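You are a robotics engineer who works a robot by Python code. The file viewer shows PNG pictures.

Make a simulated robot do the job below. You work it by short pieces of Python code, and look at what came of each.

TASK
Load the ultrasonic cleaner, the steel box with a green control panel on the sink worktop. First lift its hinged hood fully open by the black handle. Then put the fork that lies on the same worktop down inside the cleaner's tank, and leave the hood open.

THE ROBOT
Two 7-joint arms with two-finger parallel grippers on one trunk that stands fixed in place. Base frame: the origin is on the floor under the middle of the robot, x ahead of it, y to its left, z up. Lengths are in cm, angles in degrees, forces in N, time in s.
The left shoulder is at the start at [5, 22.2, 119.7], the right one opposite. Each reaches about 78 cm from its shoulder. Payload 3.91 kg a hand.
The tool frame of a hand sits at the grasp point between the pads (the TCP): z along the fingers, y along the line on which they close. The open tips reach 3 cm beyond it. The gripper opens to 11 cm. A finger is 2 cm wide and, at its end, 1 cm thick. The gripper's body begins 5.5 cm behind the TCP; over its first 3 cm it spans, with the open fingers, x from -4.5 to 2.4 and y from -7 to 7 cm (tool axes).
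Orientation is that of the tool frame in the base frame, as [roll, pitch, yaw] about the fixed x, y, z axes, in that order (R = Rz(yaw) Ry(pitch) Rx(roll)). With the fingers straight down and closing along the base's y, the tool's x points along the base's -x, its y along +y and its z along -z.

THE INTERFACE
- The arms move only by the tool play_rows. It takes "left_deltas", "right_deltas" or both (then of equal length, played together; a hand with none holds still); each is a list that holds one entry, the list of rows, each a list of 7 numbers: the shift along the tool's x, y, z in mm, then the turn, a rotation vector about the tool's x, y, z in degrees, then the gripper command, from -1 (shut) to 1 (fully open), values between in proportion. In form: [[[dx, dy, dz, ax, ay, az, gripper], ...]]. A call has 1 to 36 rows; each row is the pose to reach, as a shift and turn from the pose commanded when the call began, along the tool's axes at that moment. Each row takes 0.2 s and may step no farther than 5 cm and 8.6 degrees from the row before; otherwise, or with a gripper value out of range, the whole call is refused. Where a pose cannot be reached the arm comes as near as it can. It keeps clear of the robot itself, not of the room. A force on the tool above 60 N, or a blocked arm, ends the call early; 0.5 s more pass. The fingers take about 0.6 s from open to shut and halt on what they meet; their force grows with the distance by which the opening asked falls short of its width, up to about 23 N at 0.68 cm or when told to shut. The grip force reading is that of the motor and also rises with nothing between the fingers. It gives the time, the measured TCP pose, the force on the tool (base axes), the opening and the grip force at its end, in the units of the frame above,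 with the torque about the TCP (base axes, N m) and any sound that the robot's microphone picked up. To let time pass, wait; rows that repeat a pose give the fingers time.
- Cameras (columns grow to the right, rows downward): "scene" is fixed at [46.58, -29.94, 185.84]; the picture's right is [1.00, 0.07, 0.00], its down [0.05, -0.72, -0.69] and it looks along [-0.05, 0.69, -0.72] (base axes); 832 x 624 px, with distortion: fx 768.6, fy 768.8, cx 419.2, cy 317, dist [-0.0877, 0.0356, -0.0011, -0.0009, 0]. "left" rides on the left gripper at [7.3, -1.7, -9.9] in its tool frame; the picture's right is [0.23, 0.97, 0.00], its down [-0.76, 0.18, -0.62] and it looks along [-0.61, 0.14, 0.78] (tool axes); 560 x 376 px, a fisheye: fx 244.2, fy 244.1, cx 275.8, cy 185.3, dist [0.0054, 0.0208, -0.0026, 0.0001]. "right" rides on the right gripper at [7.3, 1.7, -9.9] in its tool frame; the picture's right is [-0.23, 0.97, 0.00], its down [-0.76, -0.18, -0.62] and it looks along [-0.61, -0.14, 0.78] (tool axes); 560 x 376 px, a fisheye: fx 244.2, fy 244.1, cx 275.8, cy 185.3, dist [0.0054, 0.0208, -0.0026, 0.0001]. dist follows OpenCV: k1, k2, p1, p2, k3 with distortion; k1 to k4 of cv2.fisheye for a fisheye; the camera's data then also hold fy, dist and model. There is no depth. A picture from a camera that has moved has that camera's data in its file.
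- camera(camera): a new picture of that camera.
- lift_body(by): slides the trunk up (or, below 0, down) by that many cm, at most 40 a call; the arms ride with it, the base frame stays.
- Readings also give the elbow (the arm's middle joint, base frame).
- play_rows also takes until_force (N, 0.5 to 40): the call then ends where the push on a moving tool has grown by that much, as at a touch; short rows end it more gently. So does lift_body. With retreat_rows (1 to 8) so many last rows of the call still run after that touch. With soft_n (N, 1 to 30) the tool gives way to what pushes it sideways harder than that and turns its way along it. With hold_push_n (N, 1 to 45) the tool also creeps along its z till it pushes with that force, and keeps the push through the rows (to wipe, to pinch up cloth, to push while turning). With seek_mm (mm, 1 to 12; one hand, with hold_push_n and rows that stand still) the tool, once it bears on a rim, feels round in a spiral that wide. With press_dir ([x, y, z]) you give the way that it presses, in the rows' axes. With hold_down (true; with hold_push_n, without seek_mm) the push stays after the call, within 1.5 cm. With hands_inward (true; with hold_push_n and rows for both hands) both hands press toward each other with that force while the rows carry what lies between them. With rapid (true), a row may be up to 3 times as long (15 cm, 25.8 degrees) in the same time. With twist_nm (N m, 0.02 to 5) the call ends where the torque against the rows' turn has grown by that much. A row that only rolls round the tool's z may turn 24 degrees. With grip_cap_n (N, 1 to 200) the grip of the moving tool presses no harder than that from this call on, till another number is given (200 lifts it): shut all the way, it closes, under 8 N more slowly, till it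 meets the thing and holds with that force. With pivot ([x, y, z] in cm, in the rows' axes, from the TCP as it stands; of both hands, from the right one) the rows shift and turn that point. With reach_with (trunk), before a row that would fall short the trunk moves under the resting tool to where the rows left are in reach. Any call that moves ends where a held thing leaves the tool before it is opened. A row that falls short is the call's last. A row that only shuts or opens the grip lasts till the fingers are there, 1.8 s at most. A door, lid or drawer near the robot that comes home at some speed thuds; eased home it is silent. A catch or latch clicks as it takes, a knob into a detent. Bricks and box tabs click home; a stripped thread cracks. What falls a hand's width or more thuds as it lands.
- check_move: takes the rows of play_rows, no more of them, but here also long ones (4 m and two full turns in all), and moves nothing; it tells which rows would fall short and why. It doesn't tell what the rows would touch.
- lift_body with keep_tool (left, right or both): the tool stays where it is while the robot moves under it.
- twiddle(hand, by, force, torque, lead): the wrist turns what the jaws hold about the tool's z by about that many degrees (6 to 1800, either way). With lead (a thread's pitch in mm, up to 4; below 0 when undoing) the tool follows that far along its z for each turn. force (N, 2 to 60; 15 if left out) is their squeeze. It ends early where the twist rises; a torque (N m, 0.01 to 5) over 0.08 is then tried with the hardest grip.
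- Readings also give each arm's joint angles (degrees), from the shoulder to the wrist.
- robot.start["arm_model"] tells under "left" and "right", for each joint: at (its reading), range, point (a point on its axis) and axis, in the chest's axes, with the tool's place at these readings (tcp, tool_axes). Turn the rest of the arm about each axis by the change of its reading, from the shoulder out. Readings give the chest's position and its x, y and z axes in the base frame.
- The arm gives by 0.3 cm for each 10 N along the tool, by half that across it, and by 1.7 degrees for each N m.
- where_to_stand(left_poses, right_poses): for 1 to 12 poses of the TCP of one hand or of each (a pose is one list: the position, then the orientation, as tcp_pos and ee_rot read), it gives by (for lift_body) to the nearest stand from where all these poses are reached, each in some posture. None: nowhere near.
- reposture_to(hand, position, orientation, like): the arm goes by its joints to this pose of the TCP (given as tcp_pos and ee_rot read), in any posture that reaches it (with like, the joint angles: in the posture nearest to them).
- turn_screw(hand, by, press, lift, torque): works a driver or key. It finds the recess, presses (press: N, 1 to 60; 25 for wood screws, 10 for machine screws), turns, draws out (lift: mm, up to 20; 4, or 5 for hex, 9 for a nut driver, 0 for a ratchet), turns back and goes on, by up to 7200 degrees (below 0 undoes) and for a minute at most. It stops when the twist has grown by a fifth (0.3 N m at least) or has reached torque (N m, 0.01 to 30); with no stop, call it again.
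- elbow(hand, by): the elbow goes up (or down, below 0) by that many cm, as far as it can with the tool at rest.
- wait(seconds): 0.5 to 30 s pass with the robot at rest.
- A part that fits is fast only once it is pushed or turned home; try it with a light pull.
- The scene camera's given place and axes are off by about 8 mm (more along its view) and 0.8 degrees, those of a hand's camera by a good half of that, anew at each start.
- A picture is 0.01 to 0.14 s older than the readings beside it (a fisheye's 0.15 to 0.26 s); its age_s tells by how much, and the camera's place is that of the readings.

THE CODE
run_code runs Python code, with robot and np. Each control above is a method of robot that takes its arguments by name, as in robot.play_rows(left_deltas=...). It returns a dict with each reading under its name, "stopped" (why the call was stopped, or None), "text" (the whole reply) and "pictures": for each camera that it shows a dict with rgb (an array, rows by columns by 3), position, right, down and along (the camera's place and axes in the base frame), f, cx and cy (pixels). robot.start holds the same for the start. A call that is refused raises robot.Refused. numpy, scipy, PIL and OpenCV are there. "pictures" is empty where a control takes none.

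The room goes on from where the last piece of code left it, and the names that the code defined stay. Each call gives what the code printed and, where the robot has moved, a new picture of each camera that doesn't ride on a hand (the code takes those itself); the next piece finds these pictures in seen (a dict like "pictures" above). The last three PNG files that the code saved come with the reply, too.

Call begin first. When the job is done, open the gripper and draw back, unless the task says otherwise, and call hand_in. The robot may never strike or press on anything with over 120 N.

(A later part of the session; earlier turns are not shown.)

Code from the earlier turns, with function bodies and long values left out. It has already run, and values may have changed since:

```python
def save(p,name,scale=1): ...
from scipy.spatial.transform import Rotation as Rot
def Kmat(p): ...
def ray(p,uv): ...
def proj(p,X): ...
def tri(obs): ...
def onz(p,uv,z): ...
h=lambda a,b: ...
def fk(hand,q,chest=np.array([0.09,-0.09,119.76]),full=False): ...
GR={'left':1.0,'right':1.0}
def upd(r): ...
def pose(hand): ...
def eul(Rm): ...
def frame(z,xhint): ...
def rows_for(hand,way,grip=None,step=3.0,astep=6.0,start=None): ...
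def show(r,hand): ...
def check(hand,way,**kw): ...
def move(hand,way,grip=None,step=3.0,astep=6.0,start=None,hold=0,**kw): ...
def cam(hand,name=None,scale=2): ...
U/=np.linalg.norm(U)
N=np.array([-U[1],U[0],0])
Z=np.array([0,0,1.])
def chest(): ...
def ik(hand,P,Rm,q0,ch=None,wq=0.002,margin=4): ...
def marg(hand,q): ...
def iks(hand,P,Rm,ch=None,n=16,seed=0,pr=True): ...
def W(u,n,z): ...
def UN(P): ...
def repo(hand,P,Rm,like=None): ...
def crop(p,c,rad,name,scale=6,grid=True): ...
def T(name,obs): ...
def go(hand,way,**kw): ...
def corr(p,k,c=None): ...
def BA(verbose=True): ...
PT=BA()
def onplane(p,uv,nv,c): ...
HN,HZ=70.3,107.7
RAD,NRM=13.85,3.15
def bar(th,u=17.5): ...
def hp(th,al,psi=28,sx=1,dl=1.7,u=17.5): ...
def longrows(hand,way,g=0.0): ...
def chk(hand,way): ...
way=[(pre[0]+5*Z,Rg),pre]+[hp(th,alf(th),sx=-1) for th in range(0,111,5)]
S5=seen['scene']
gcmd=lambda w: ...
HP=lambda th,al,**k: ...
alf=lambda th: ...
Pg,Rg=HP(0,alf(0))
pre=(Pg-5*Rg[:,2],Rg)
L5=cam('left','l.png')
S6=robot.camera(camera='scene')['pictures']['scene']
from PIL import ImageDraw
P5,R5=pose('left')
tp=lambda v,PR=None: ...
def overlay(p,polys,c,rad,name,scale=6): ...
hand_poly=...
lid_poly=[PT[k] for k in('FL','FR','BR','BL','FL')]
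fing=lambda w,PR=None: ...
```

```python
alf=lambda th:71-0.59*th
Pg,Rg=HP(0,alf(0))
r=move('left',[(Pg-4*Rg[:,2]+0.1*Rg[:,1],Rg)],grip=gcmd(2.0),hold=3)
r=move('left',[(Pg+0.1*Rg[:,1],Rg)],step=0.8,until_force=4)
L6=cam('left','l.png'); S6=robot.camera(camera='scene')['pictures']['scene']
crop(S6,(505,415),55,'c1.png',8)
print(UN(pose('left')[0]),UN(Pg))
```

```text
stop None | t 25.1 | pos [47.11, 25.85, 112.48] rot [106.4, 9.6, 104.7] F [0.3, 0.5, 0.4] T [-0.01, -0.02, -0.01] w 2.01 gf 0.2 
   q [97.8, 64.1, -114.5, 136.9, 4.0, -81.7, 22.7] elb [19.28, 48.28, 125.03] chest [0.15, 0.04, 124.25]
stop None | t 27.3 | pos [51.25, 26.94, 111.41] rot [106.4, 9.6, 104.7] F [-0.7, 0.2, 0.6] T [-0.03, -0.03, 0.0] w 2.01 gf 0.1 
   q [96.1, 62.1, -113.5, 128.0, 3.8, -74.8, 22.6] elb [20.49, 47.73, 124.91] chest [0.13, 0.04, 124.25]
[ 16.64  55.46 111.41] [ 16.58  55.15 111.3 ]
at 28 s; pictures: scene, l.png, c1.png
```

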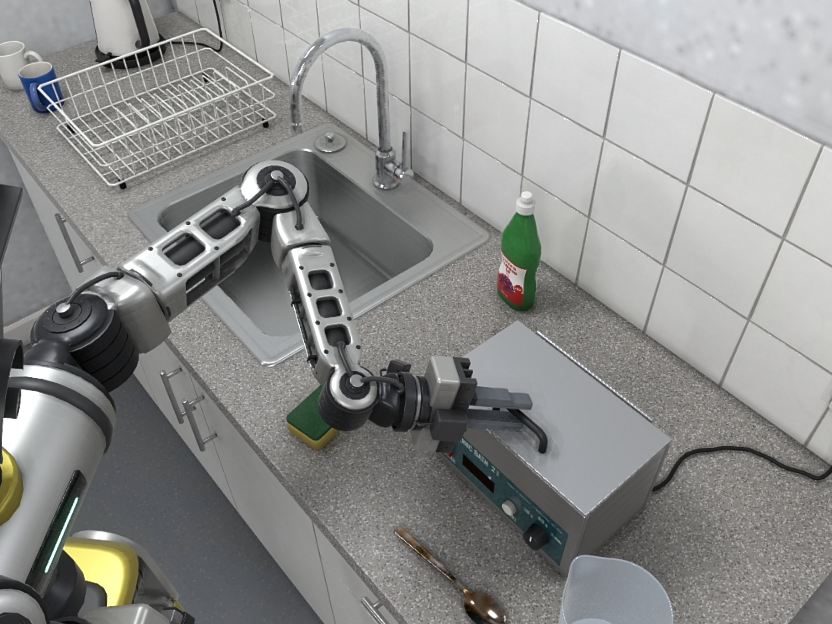

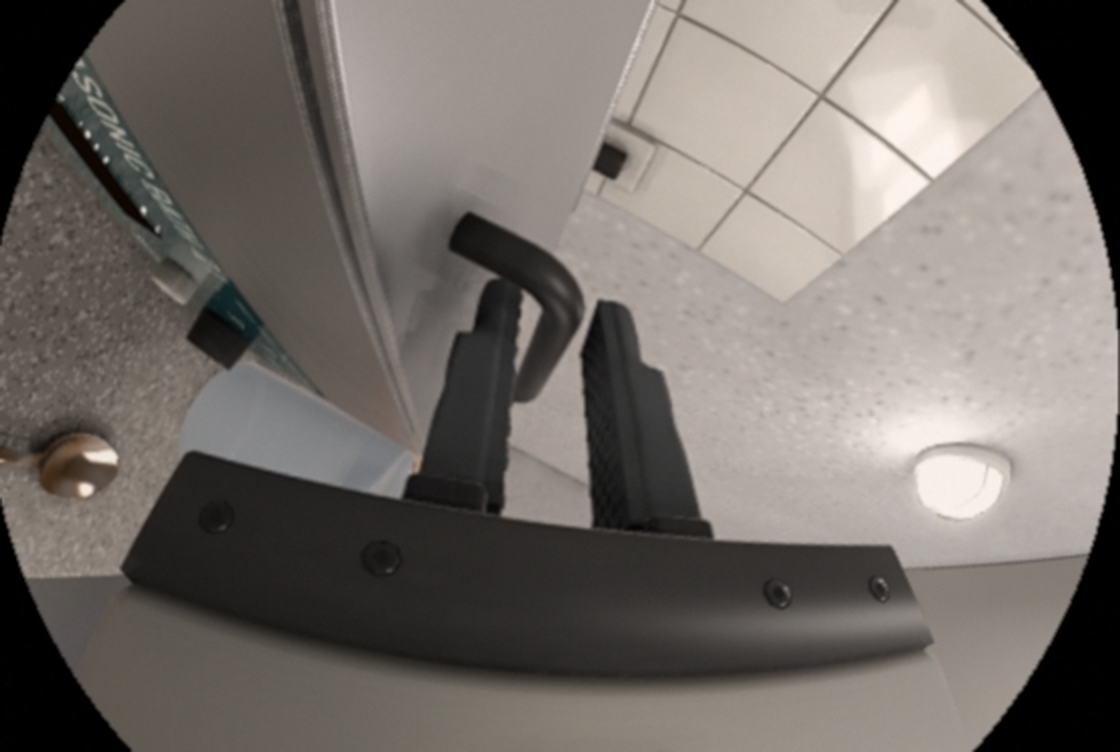

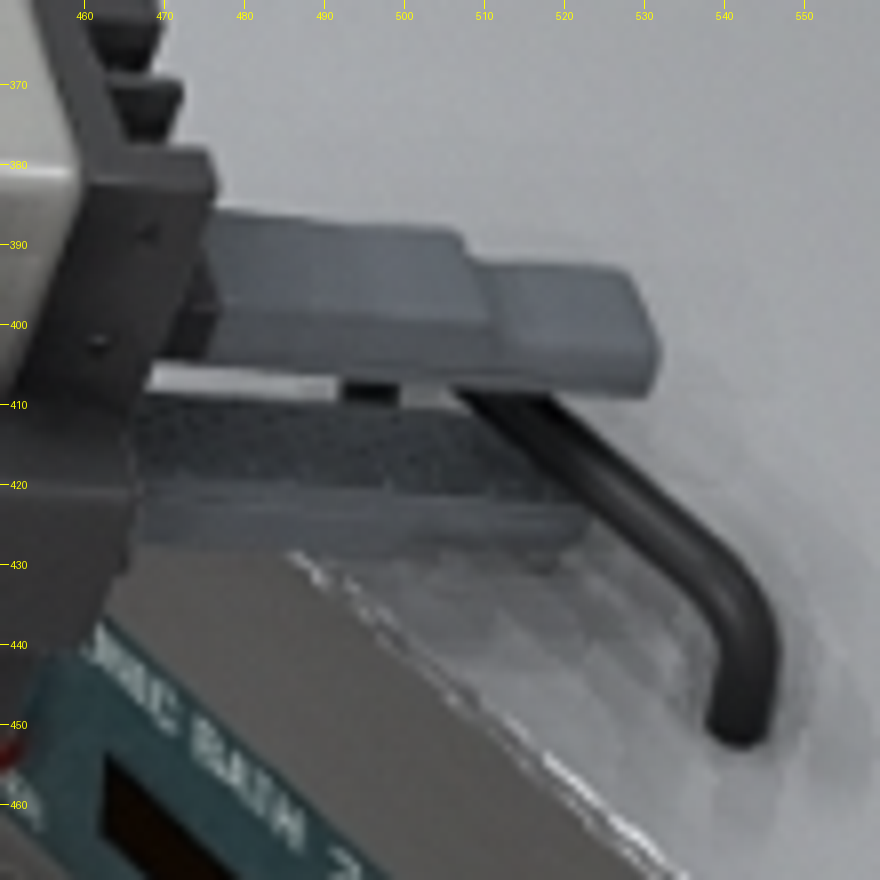

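```python
r=upd(robot.play_rows(left_deltas=[[[0,0,0,0,0,0,-1]]*2],grip_cap_n=14)); GR['left']=-1; show(r,'left')
r=upd(robot.wait(seconds=0.5)); show(r,'left')
cmd=pose('left')
def arc(t0,t1,dth=2.5,uf=8,**k):
    global cmd
    n=int(np.ceil(abs(t1-t0)/dth))
    way=[HP(t,alf(t),**k) for t in np.linspace(t0,t1,n+1)[1:]]
    r=move('left',way,start=cmd,until_force=uf)
    if r['stopped']: print(r['text']); cmd=pose('left')
    else: cmd=way[-1]
    r2=upd(robot.wait(seconds=0.5)); P,Rm=pose('left')
    g=UN(P+1.6*Rm[:,2]); 
    print('  F(UN)',UN(r2['left_ft_force']),'T',UN(r2['left_ft_torque']),'G',g,'th',round(np.degrees(np.arctan2(g[2]-HZ,HN-g[1])-np.arctan2(NRM,RAD)),1),'r',round(np.hypot(g[2]-HZ,HN-g[1]),2),'err',UN(P-cmd[0]),'w',r2['left_grip_width'])
    for ln in r['text'].split('\n'):
        if 'sound' in ln or 'hear' in ln: print(ln)
    return r
r=arc(0,15)
L7=cam('left','l.png')
```

```text
stop None | t 28.9 | pos [51.14, 26.84, 111.32] rot [106.7, 9.4, 104.7] F [0.3, 0.3, 0.0] T [0.09, 0.08, -0.02] w 0.99 gf 12.7 
   q [96.8, 61.8, -114.7, 127.8, 4.0, -74.7, 23.0] elb [20.75, 47.54, 125.33] chest [-0.04, 0.08, 124.29]
stop None | t 29.4 | pos [51.26, 26.89, 111.46] rot [106.9, 9.3, 104.6] F [0.4, 0.9, -1.2] T [0.04, 0.18, -0.09] w 0.99 gf 12.7 
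   q [97.1, 61.9, -114.4, 127.9, 4.5, -74.5, 22.6] elb [20.68, 47.68, 125.37] chest [-0.03, 0.1, 124.29]
stop None | t 31.3 | pos [52.09, 27.79, 114.97] rot [114.2, 14.0, 106.3] F [2.6, 0.6, -3.1] T [0.13, 0.21, -0.19] w 1.0 gf 13.8 
   q [103.4, 65.1, -109.0, 126.4, 22.3, -68.6, 15.8] elb [18.81, 48.27, 127.19] chest [0.01, 0.09, 124.29]
  F(UN) [ 1.54  2.   -2.8 ] T [-0.07  0.3  -0.17] G [ 17.45  57.86 114.33] th 15.3 r 14.1 err [0.05 0.13 0.  ] w 1.0
at 32 s; pictures: scene, l.png
```

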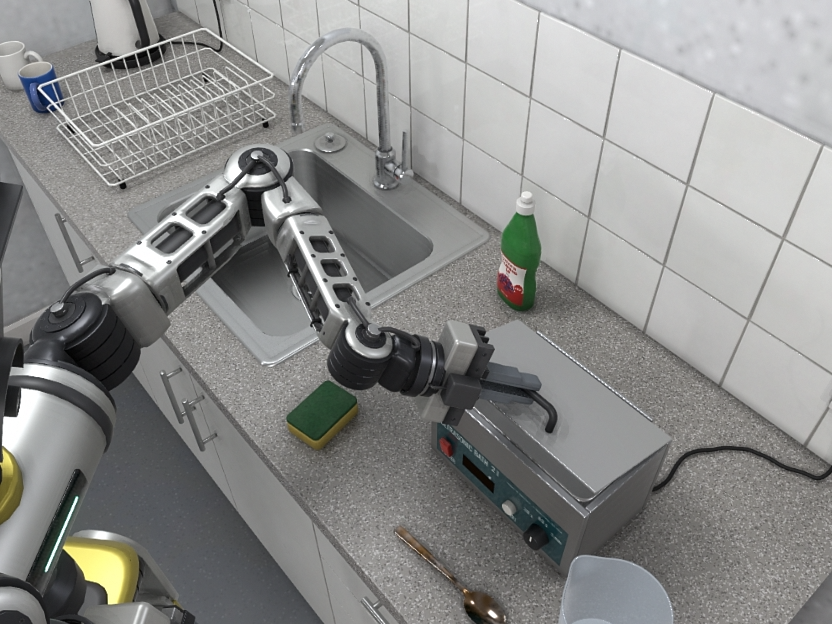

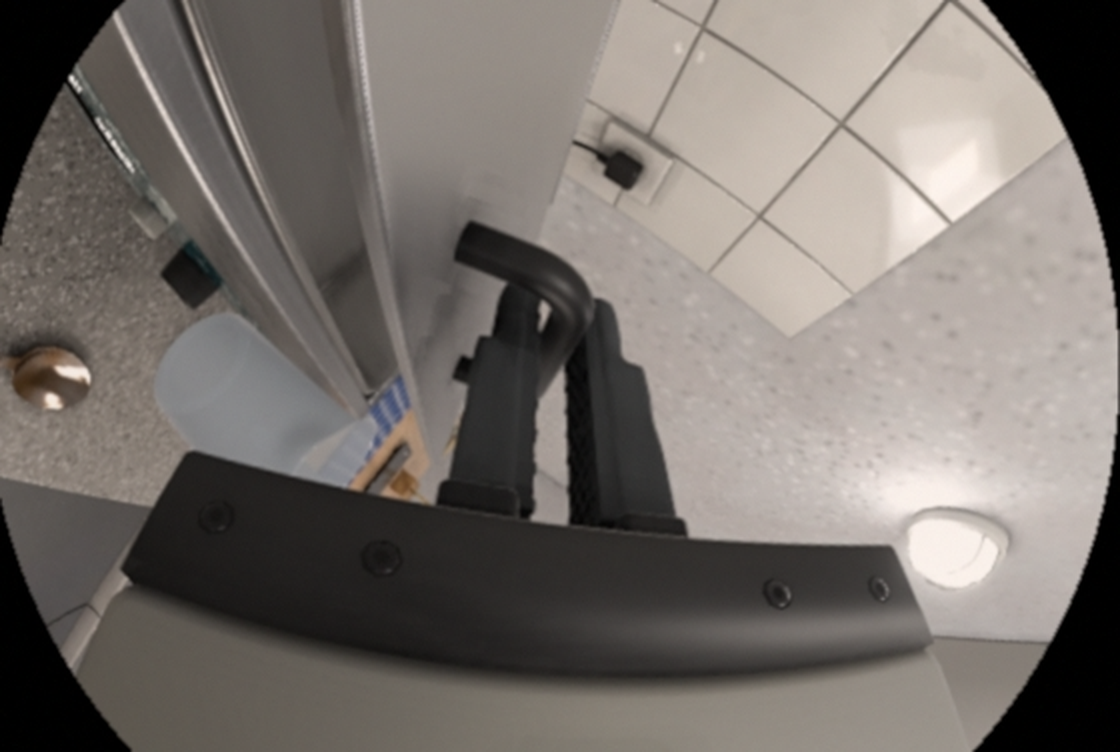

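```python
r=arc(15,37)
if not r['stopped']: r=arc(37,60)
L7=cam('left','l.png')
```

```text
stop None | t 35.0 | pos [54.49, 30.12, 119.42] rot [126.2, 20.1, 109.7] F [4.4, -1.0, -5.6] T [0.12, 0.19, -0.22] w 0.98 gf 13.6 
   q [110.7, 66.4, -102.9, 115.3, 50.4, -61.9, 0.4] elb [18.05, 48.64, 128.71] chest [0.07, -0.06, 124.35]
  F(UN) [ 2.52  2.29 -4.5 ] T [-0.05  0.2  -0.25] G [ 17.47  61.04 118.54] th 36.7 r 14.26 err [ 0.06 -0.09 -0.02] w 0.97
stop None | t 38.5 | pos [58.16, 33.73, 122.68] rot [139.9, 25.2, 114.6] F [0.2, -1.7, -1.7] T [0.0, 0.14, -0.34] w 0.97 gf 13.0 
   q [114.1, 62.3, -100.3, 94.3, 77.5, -60.5, -19.5] elb [19.23, 47.68, 130.34] chest [0.03, -0.1, 124.34]
  F(UN) [ 3.18  0.24 -3.  ] T [-0.08  0.08 -0.33] G [ 17.47  65.94 121.57] th 59.7 r 14.54 err [ 0.05 -0.16  0.3 ] w 0.97
at 40 s; pictures: scene, l.png
```

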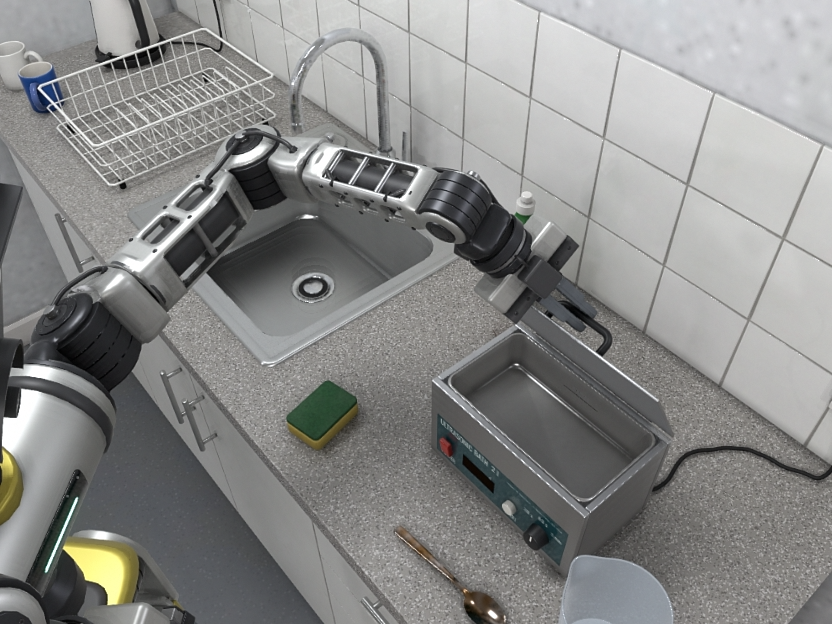

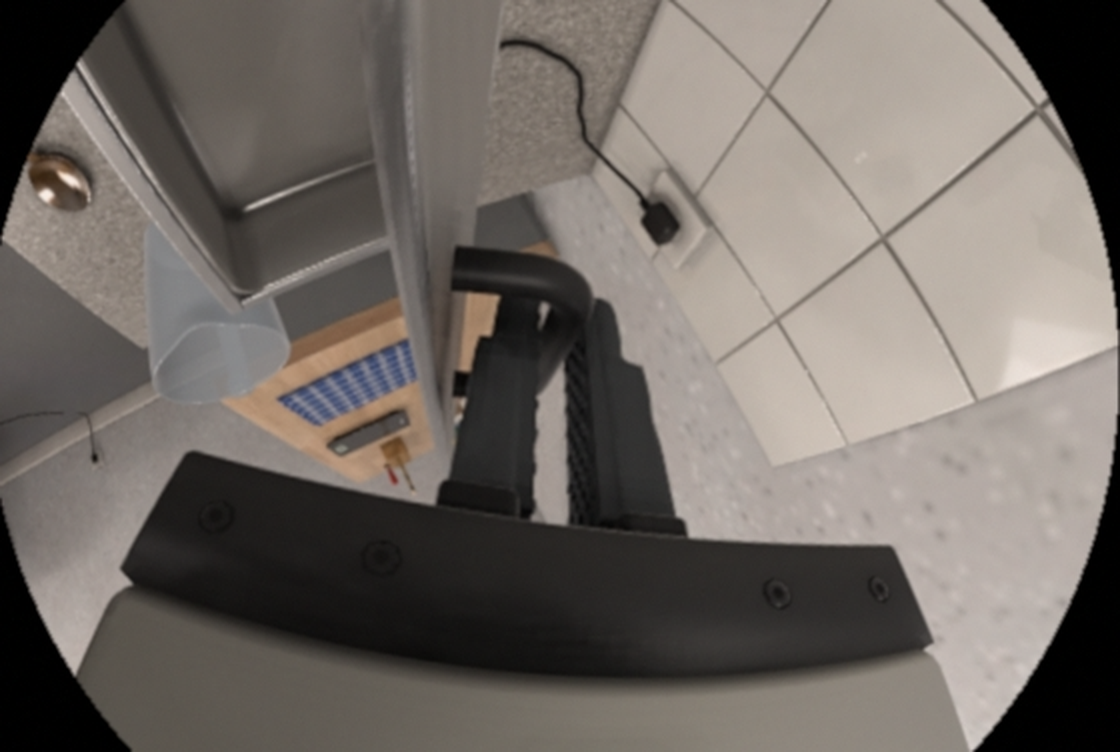

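```python
r=arc(60,74,uf=7)
if not r['stopped']: r=arc(74,86,dth=2,uf=6)
L8=cam('left','l.png'); S7=robot.camera(camera='scene')['pictures']['scene']
crop(S7,(590,300),110,'c1.png',4)
```

```text
stop None | t 41.5 | pos [60.46, 36.14, 123.41] rot [148.6, 27.9, 118.5] F [0.2, -3.4, -0.5] T [-0.08, 0.0, -0.31] w 0.97 gf 13.0 
   q [112.1, 57.6, -97.2, 77.9, 90.8, -63.5, -32.0] elb [21.24, 46.51, 130.72] chest [0.01, -0.12, 124.34]
  F(UN) [ 3.61 -0.74 -0.6 ] T [-0.06  0.02 -0.35] G [ 17.36  69.1  122.2 ] th 72.5 r 14.55 err [-0.06 -0.41  0.31] w 0.97
stop None | t 43.7 | pos [62.67, 38.46, 123.38] rot [156.6, 29.6, 122.2] F [0.5, -2.6, 3.4] T [-0.16, 0.21, -0.23] w 0.97 gf 13.0 
   q [109.3, 51.4, -94.3, 60.2, 100.0, -68.6, -42.7] elb [24.28, 44.43, 130.72] chest [-0.02, -0.14, 124.34]
  F(UN) [ 1.93 -1.61  1.6 ] T [-0.25 -0.01 -0.26] G [ 17.26  72.15 122.1 ] th 84.5 r 14.52 err [-0.16 -0.32  0.36] w 0.97
at 45 s; pictures: scene, l.png, c1.png
```

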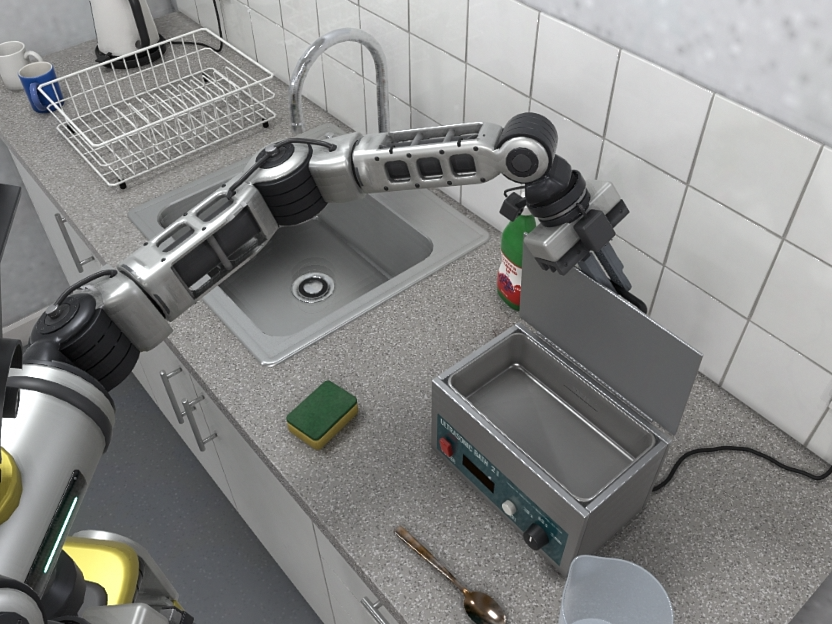

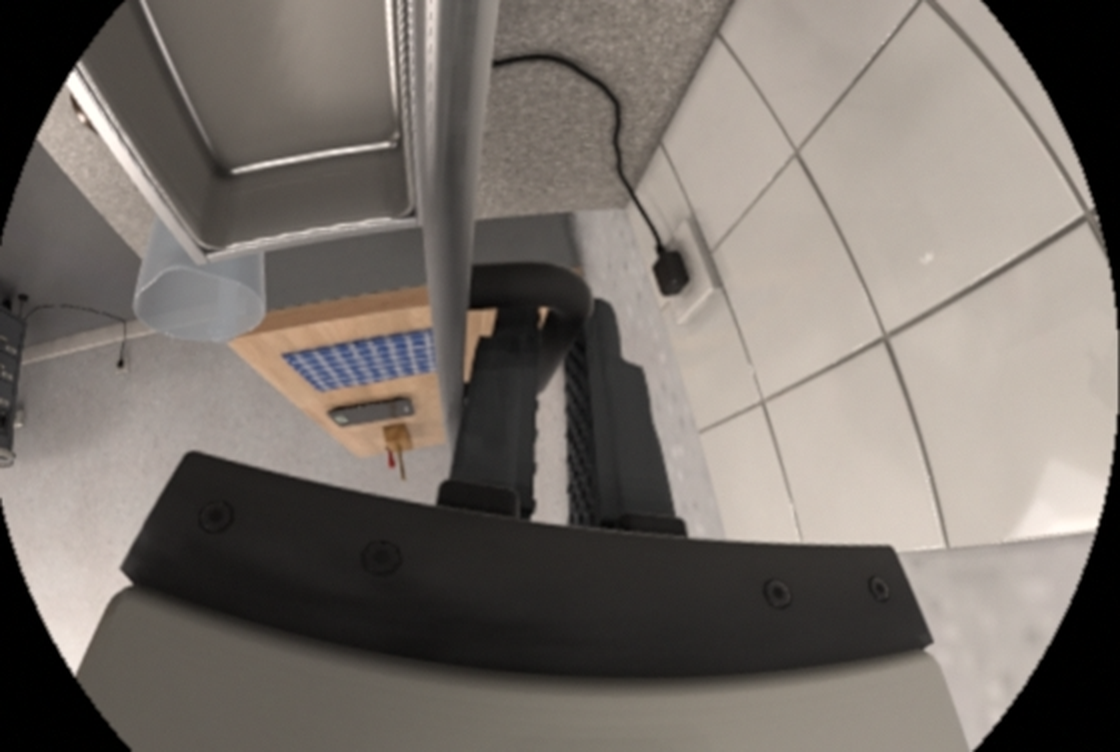

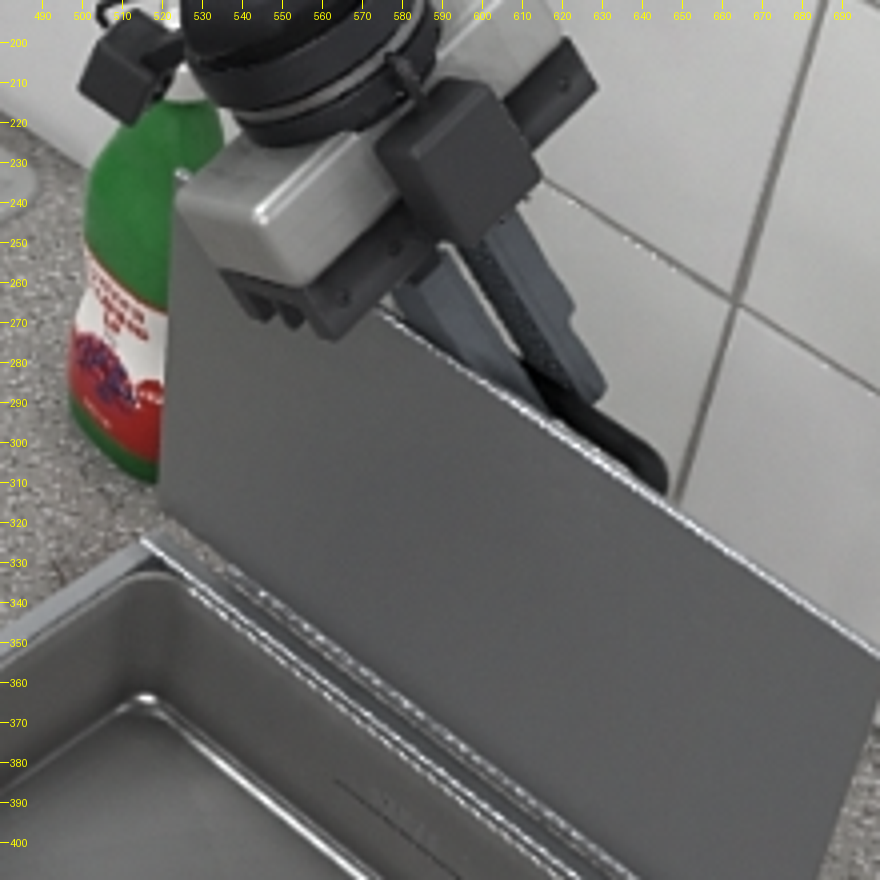

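```python
def hood_pt(th,u,rad,nrm):
    t=np.radians(th); return W(u,HN-rad*np.cos(t)+nrm*np.sin(t),HZ+rad*np.sin(t)+nrm*np.cos(t))
def hood_angle(S,uv,u=31.7):
    p=corr(S,'s'); ths=np.arange(0,140,0.25)
    e=[np.linalg.norm(proj(p,hood_pt(t,u,16.35,0.1))[0]-uv) for t in ths]; i=int(np.argmin(e)); return ths[i],round(e[i],1)
print(hood_angle(S7,(701.5,355)),hood_angle(S7,(524,233),5.05))
P,Rm=pose('left')
th=hood_angle(S7,(701.5,355))[0]
for u in (5,10,13,14,15,16): print(u,Rm.T@(hood_pt(th,u,16.35,0.25)-P))
print('bar',Rm.T@(bar(th,17.3)-P))
L8c=corr(L8,'l')
overlay(L8c,[([hood_pt(th,u,16.35,0.25) for u in(5,31.7)],'yellow'),([hood_pt(th,u,16.35,-0.1) for u in(5,31.7)],'cyan'),([hood_pt(th,14.4,13.85,0.25),hood_pt(th,14.4,13.85,2.1),bar(th,15.5),bar(th,21.4)],'red')]+fing(1.0,(P,Rm)),(250,180),90,'c1.png',5)
```

```text
(np.float64(86.25), np.float64(1.4)) (np.float64(85.0), np.float64(1.5))
5 [ 8.97 -1.87 -7.18]
10 [ 4.73 -1.86 -4.55]
13 [ 2.18 -1.85 -2.96]
14 [ 1.33 -1.85 -2.44]
15 [ 0.48 -1.85 -1.91]
16 [-0.37 -1.84 -1.38]
bar [0.22 0.23 2.03]
at 45 s; pictures: c1.png
```

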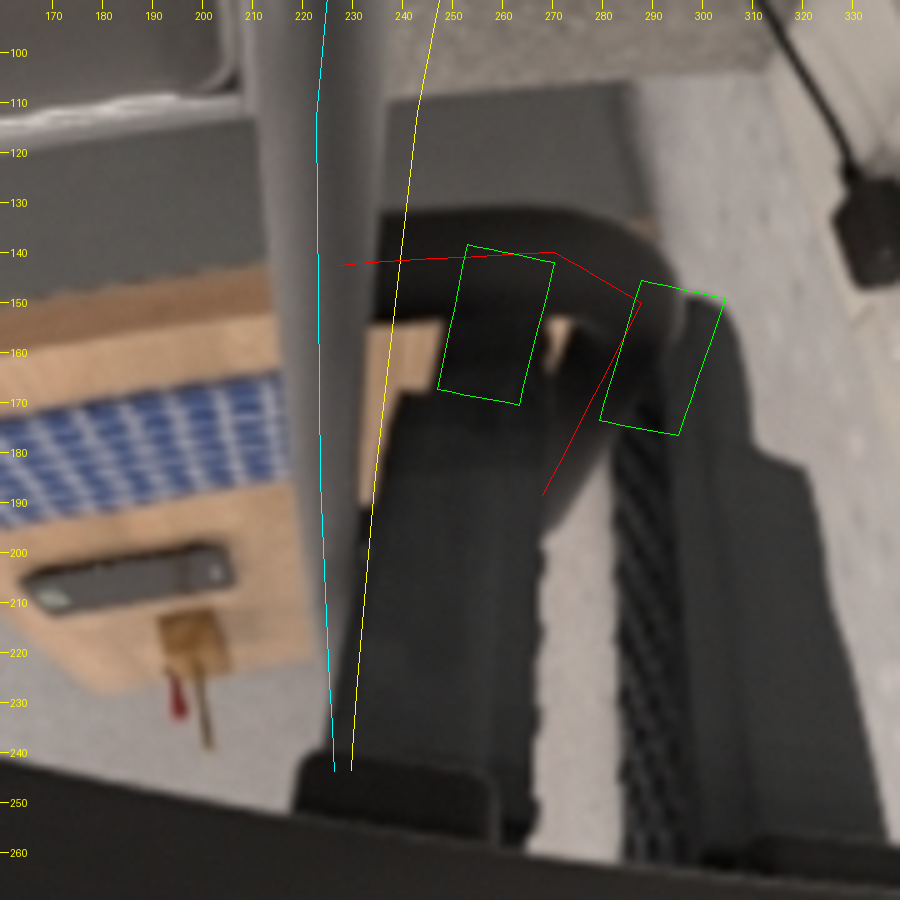

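```python
alf=lambda th:105.5-th
chk('left',[HP(t,alf(t)) for t in range(90,102)])
def hinge_torque():
    r2=upd(robot.wait(seconds=1.0)); P,_=pose('left'); rr=(UN(P)-[0,HN,HZ])/100; F=UN(r2['left_ft_force']);Tq=UN(r2['left_ft_torque'])
    print('  hinge torque (resisting +)',round(Tq[0]+rr[1]*F[2]-rr[2]*F[1],3))
r=arc(86,92,dth=1,uf=5); hinge_torque()
L8=cam('left','l.png')
```

```text
left hand would fall short: row 10, 11, 12 (row 10: joint 4 at its end (1 is at the shoulder); short by 0.5 cm and 1.0 degrees; no clear posture reaches the last pose from here; it does with the tool turned by [17.0, -19.0, 15.0] degrees about the base axes; with reach_with the robot looks for a place from which the rows are in reach)
stop None | t 46.3 | pos [63.88, 39.66, 123.17] rot [164.3, 31.0, 126.0] F [1.7, -1.3, 4.4] T [-0.09, 0.06, -0.31] w 0.97 gf 13.5 
   q [107.2, 44.8, -91.7, 43.9, 105.9, -75.0, -50.3] elb [26.37, 41.81, 130.99] chest [-0.02, -0.13, 124.34]
  F(UN) [1.55 0.16 3.  ] T [-0.14  0.03 -0.26] G [ 17.26  73.7  121.84] th 90.7 r 14.54 err [-0.17 -0.22  0.39] w 0.97
  hinge torque (resisting +) -0.078
at 48 s; pictures: scene, l.png
```

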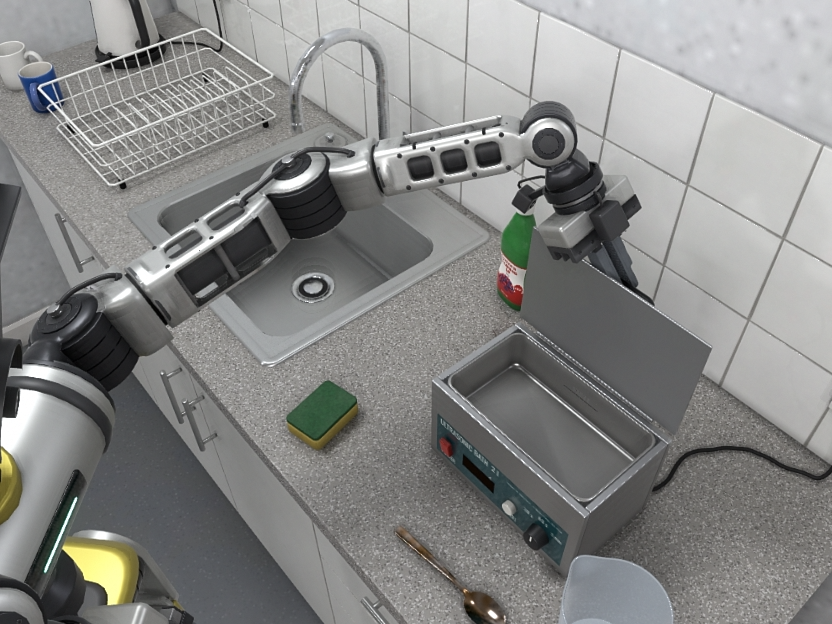

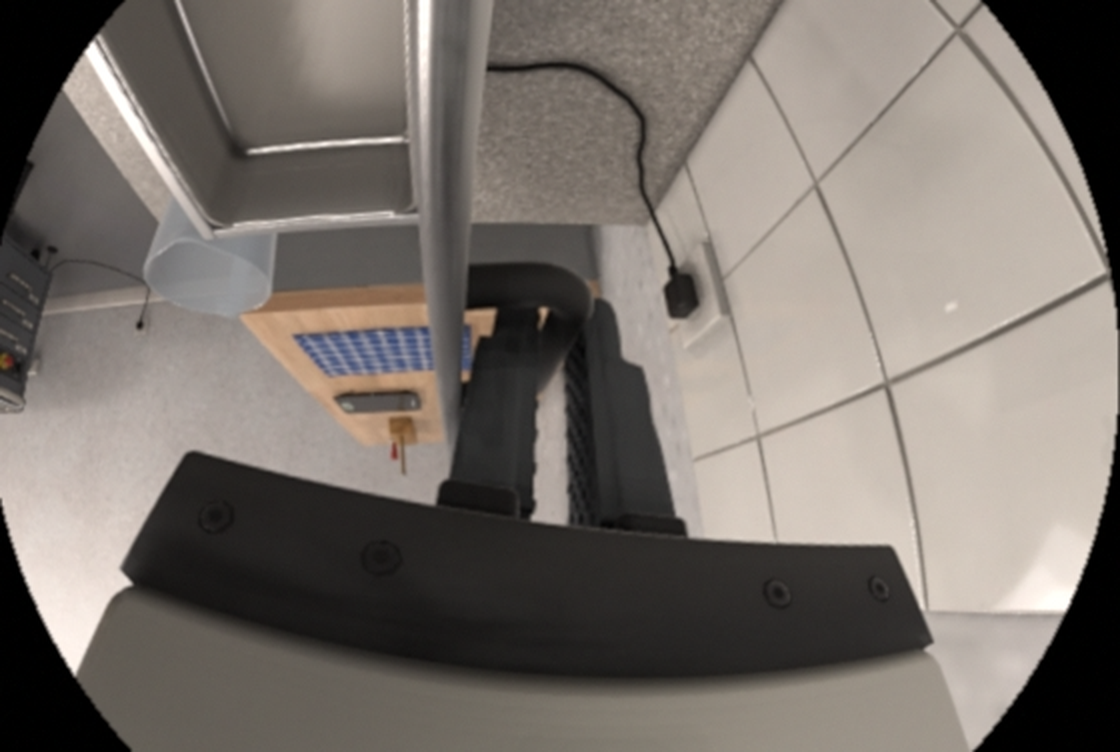

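```python
alf=lambda th:105.5-th+(th-92)*0.3
r=arc(92,98,dth=1,uf=5); hinge_torque()
L8=cam('left','l.png'); S7=robot.camera(camera='scene')['pictures']['scene']
crop(S7,(620,290),110,'c1.png',4)
```

```text
stop None | t 50.0 | pos [64.81, 40.72, 122.86] rot [169.3, 31.4, 128.5] F [0.3, -1.2, 6.5] T [-0.37, 0.1, -0.27] w 0.97 gf 13.1 
   q [105.7, 35.2, -89.6, 22.4, 109.0, -81.4, -60.3] elb [29.5, 37.89, 131.08] chest [-0.02, 0.01, 124.25]
  F(UN) [1.06 0.08 6.  ] T [-0.3  -0.14 -0.23] G [ 17.14  75.   121.51] th 96.0 r 14.59 err [-0.28 -0.34  0.52] w 0.97
  hinge torque (resisting +) 0.166
at 52 s; pictures: scene, l.png, c1.png
```

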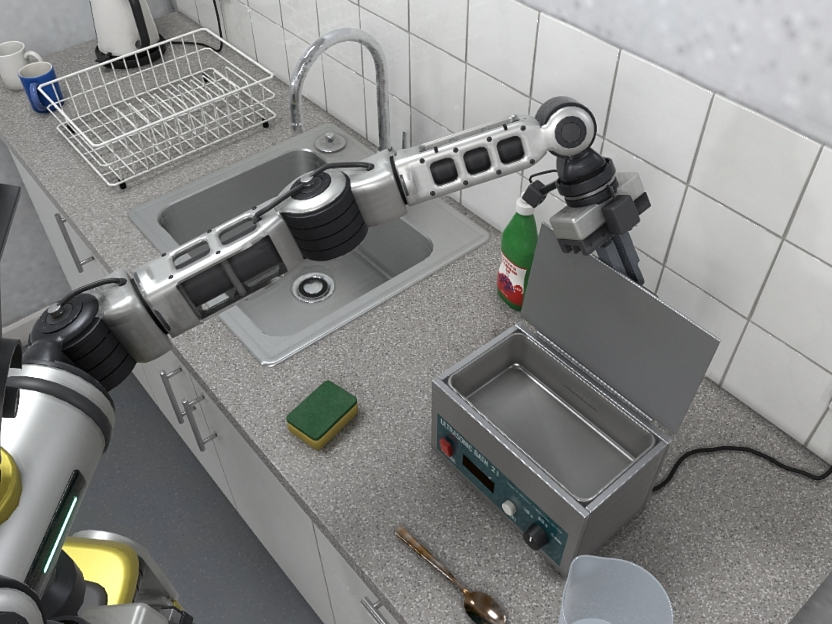

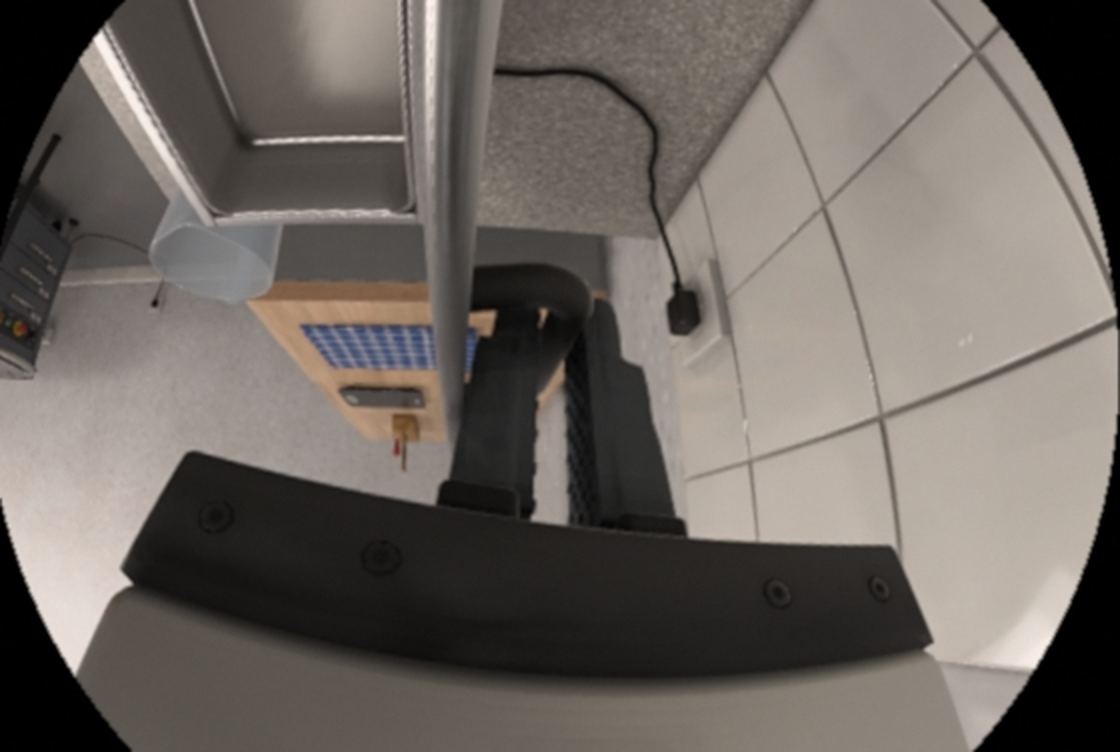

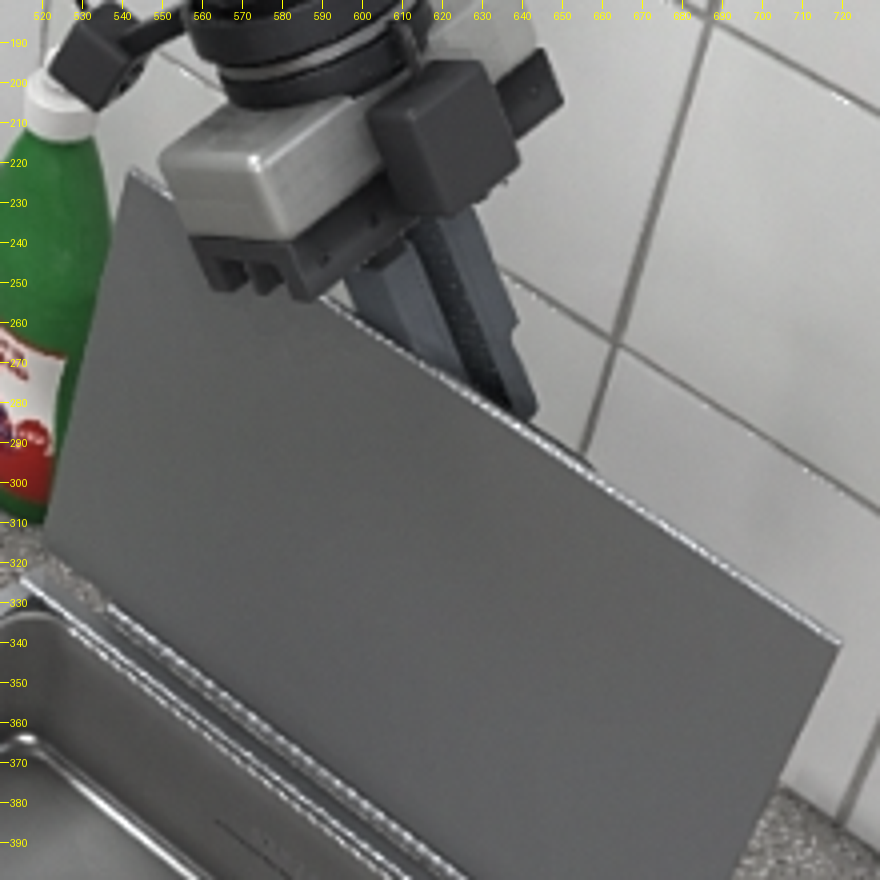

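```python
print(hood_angle(S7,(719.5,340)),hood_angle(S7,(542,222),5.05))
P,Rm=pose('left')
r=upd(robot.play_rows(left_deltas=[[[0,0,0,0,0,0,gcmd(1.6)]]*3])); GR['left']=gcmd(1.6); show(r,'left')
r=upd(robot.wait(seconds=0.5)); show(r,'left')
S8=robot.camera(camera='scene')['pictures']['scene']
P,Rm=pose('left')
d_=np.sin(np.radians(9))*N-np.cos(np.radians(9))*Z
r=move('left',[(P-1.2*Rm[:,2]-1.3*d_,Rm)],step=0.3,until_force=4)
print(r['text'])
L8=cam('left','l.png'); S7=robot.camera(camera='scene')['pictures']['scene']
crop(S7,(620,290),110,'c1.png',4)
```

```text
(np.float64(98.25), np.float64(1.9)) (np.float64(96.5), np.float64(2.1))
stop None | t 54.3 | pos [64.76, 40.69, 122.89] rot [169.7, 31.6, 128.7] F [-1.1, 0.8, 0.2] T [-0.02, 0.02, 0.01] w 1.55 gf 0.1 
   q [105.8, 34.9, -89.3, 21.6, 109.1, -82.0, -60.7] elb [29.88, 37.46, 131.03] chest [0.03, 0.05, 124.24]
stop None | t 54.8 | pos [64.76, 40.69, 122.88] rot [169.7, 31.6, 128.7] F [-0.5, 0.6, 0.8] T [-0.01, -0.04, -0.02] w 1.56 gf 0.1 
   q [105.8, 34.9, -89.3, 21.6, 109.1, -82.0, -60.6] elb [29.88, 37.46, 131.03] chest [0.03, 0.05, 124.24]
stop stopped in row 4 (left hand): the force on the tool changed by as much as was asked; the commanded pose now lies on the row's line, as far along as the tool got | t 56.1 | pos [64.76, 40.77, 122.9] rot [169.3, 30.9, 129.0] F [0.0, -2.3, -1.3] T [-0.03, 0.07, -0.06] w 1.6 gf 0.8 
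   q [105.9, 35.5, -89.5, 23.1, 108.1, -81.6, -59.4] elb [29.53, 37.9, 131.29] chest [0.12, -0.06, 124.27]
t: 56.1
left_tcp_pos: [64.76, 40.77, 122.9]
left_ee_rot: [169.3, 30.9, 129.0]
left_ft_force: [0.0, -2.3, -1.3]
left_ft_torque: [-0.03, 0.07, -0.06]
left_grip_width: 1.6
left_grip_force: 0.8
left_joint angles: [105.9, 35.5, -89.5, 23.1, 108.1, -81.6, -59.4]
left_elbow: [29.53, 37.9, 131.29]
right_tcp_pos: [30.05, -18.14, 132.47]
right_ee_rot: [-179.8, 21.5, -179.8]
right_ft_force: [0.4, 0.1, -0.6]
right_ft_torque: [-0.01, 0.03, 0.03]
right_grip_width: 11.0
right_grip_force: 0.0
right_joint angles: [142.0, 52.0, -86.6, 122.1, -58.9, 102.5, -106.1]
right_elbow: [17.12, -44.64, 139.99]
left joints allow a turn about the tool's z of: [110.0, -230.0]
trunk travel left (down, up): [-48.4, -0.2]
chest position: [0.12, -0.06, 124.27]
chest axes: [[1.0, 0.0, -0.0002], [0.0, 1.0, 0.0001], [0.0002, -0.0001, 1.0]]
stopped in row 4 (left hand): the force on the tool changed by as much as was asked; the commanded pose now lies on the row's line, as far along as the tool got
at 57 s; pictures: scene, l.png, c1.png
```

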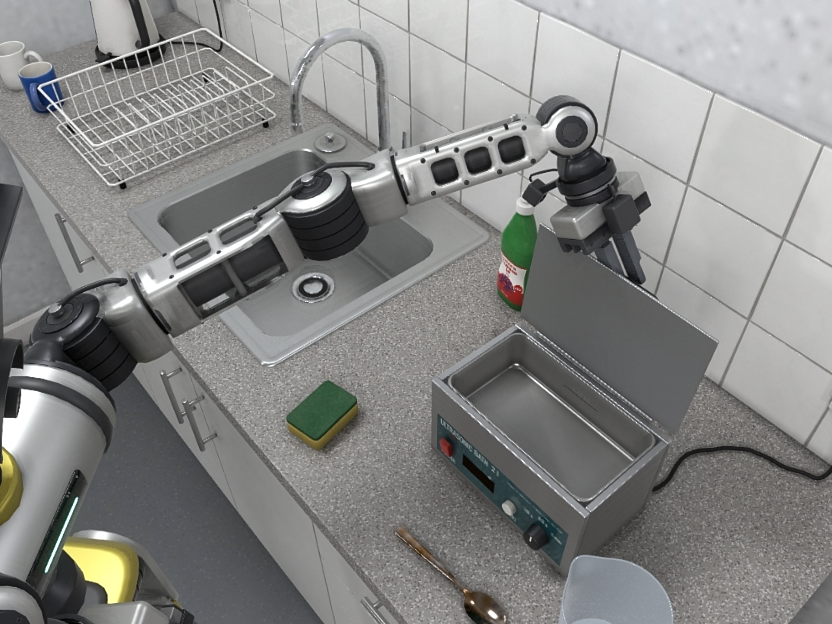

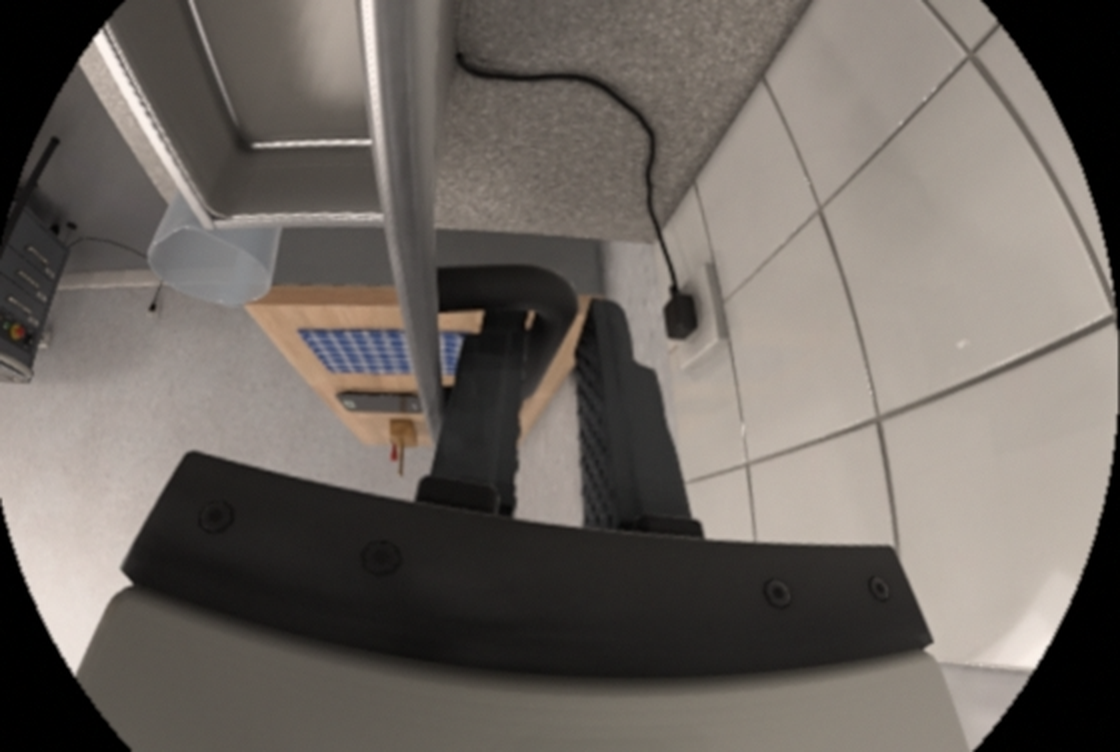

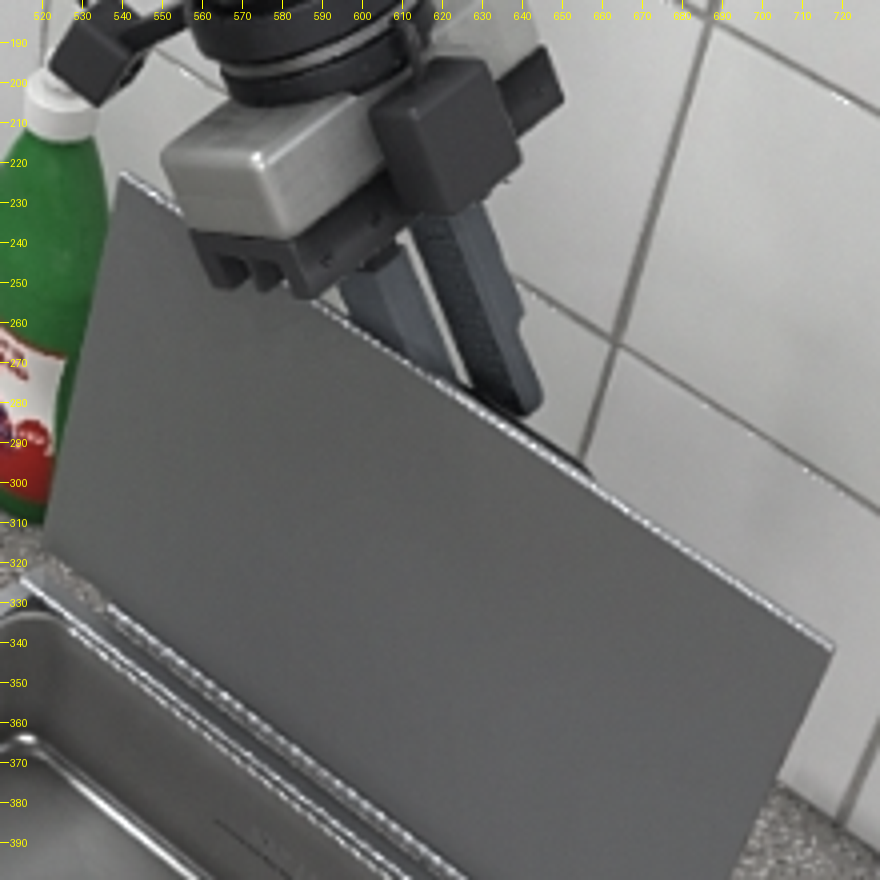

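```python
def rot_about(P,Rm,C,axis,deg):
    Q=Rot.from_rotvec(np.array(axis)*np.radians(deg)).as_matrix(); return C+Q@(P-C),Q@Rm
def alpha(Rm): z=UN(Rm[:,2]); return np.degrees(np.arctan2(z[1],-z[2]))
P,Rm=pose('left'); print(alpha(Rm),UN(P))
wr=P-19*Rm[:,2]
P2,R2=rot_about(P,Rm,wr,U,-2.5); print(alpha(R2),UN(P2))
r=move('left',[(P2,R2)],step=0.2,astep=0.6,until_force=5,hold=2)
P,Rm=pose('left'); print(alpha(Rm),UN(P))
d_=np.sin(np.radians(7))*N-np.cos(np.radians(7))*Z
way=[(P2-1.4*R2[:,2]-1.0*d_,R2)]
chk('left',way)
r=move('left',way,step=0.3,until_force=5,start=(P2,R2),hold=2)
P,Rm=pose('left'); print(alpha(Rm),UN(P))
L8=cam('left','l.png'); S7=robot.camera(camera='scene')['pictures']['scene']
crop(S7,(620,290),110,'c1.png',4)
```

```text
9.232948208258376 [ 16.22  74.79 122.9 ]
6.732948208258381 [ 16.22  74.08 122.8 ]
stop None | t 58.8 | pos [64.38, 40.25, 122.68] rot [171.6, 31.2, 130.6] F [-0.2, 0.2, 0.6] T [-0.03, -0.01, 0.01] w 1.57 gf 0.1 
   q [105.8, 36.5, -89.0, 25.2, 108.4, -82.6, -57.0] elb [29.5, 38.15, 130.78] chest [0.1, -0.04, 124.27]
7.5065234643147845 [ 16.33  74.15 122.68]
every row is in reach
stop None | t 61.0 | pos [63.59, 40.71, 124.93] rot [171.6, 31.4, 130.8] F [0.5, -0.1, 1.0] T [0.02, 0.02, 0.02] w 1.57 gf 0.0 
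   q [108.1, 36.4, -88.6, 24.3, 107.5, -85.2, -57.0] elb [28.74, 38.39, 132.05] chest [0.1, -0.06, 124.27]
7.631056098824256 [ 15.45  73.91 124.93]
at 62 s; pictures: scene, l.png, c1.png
```

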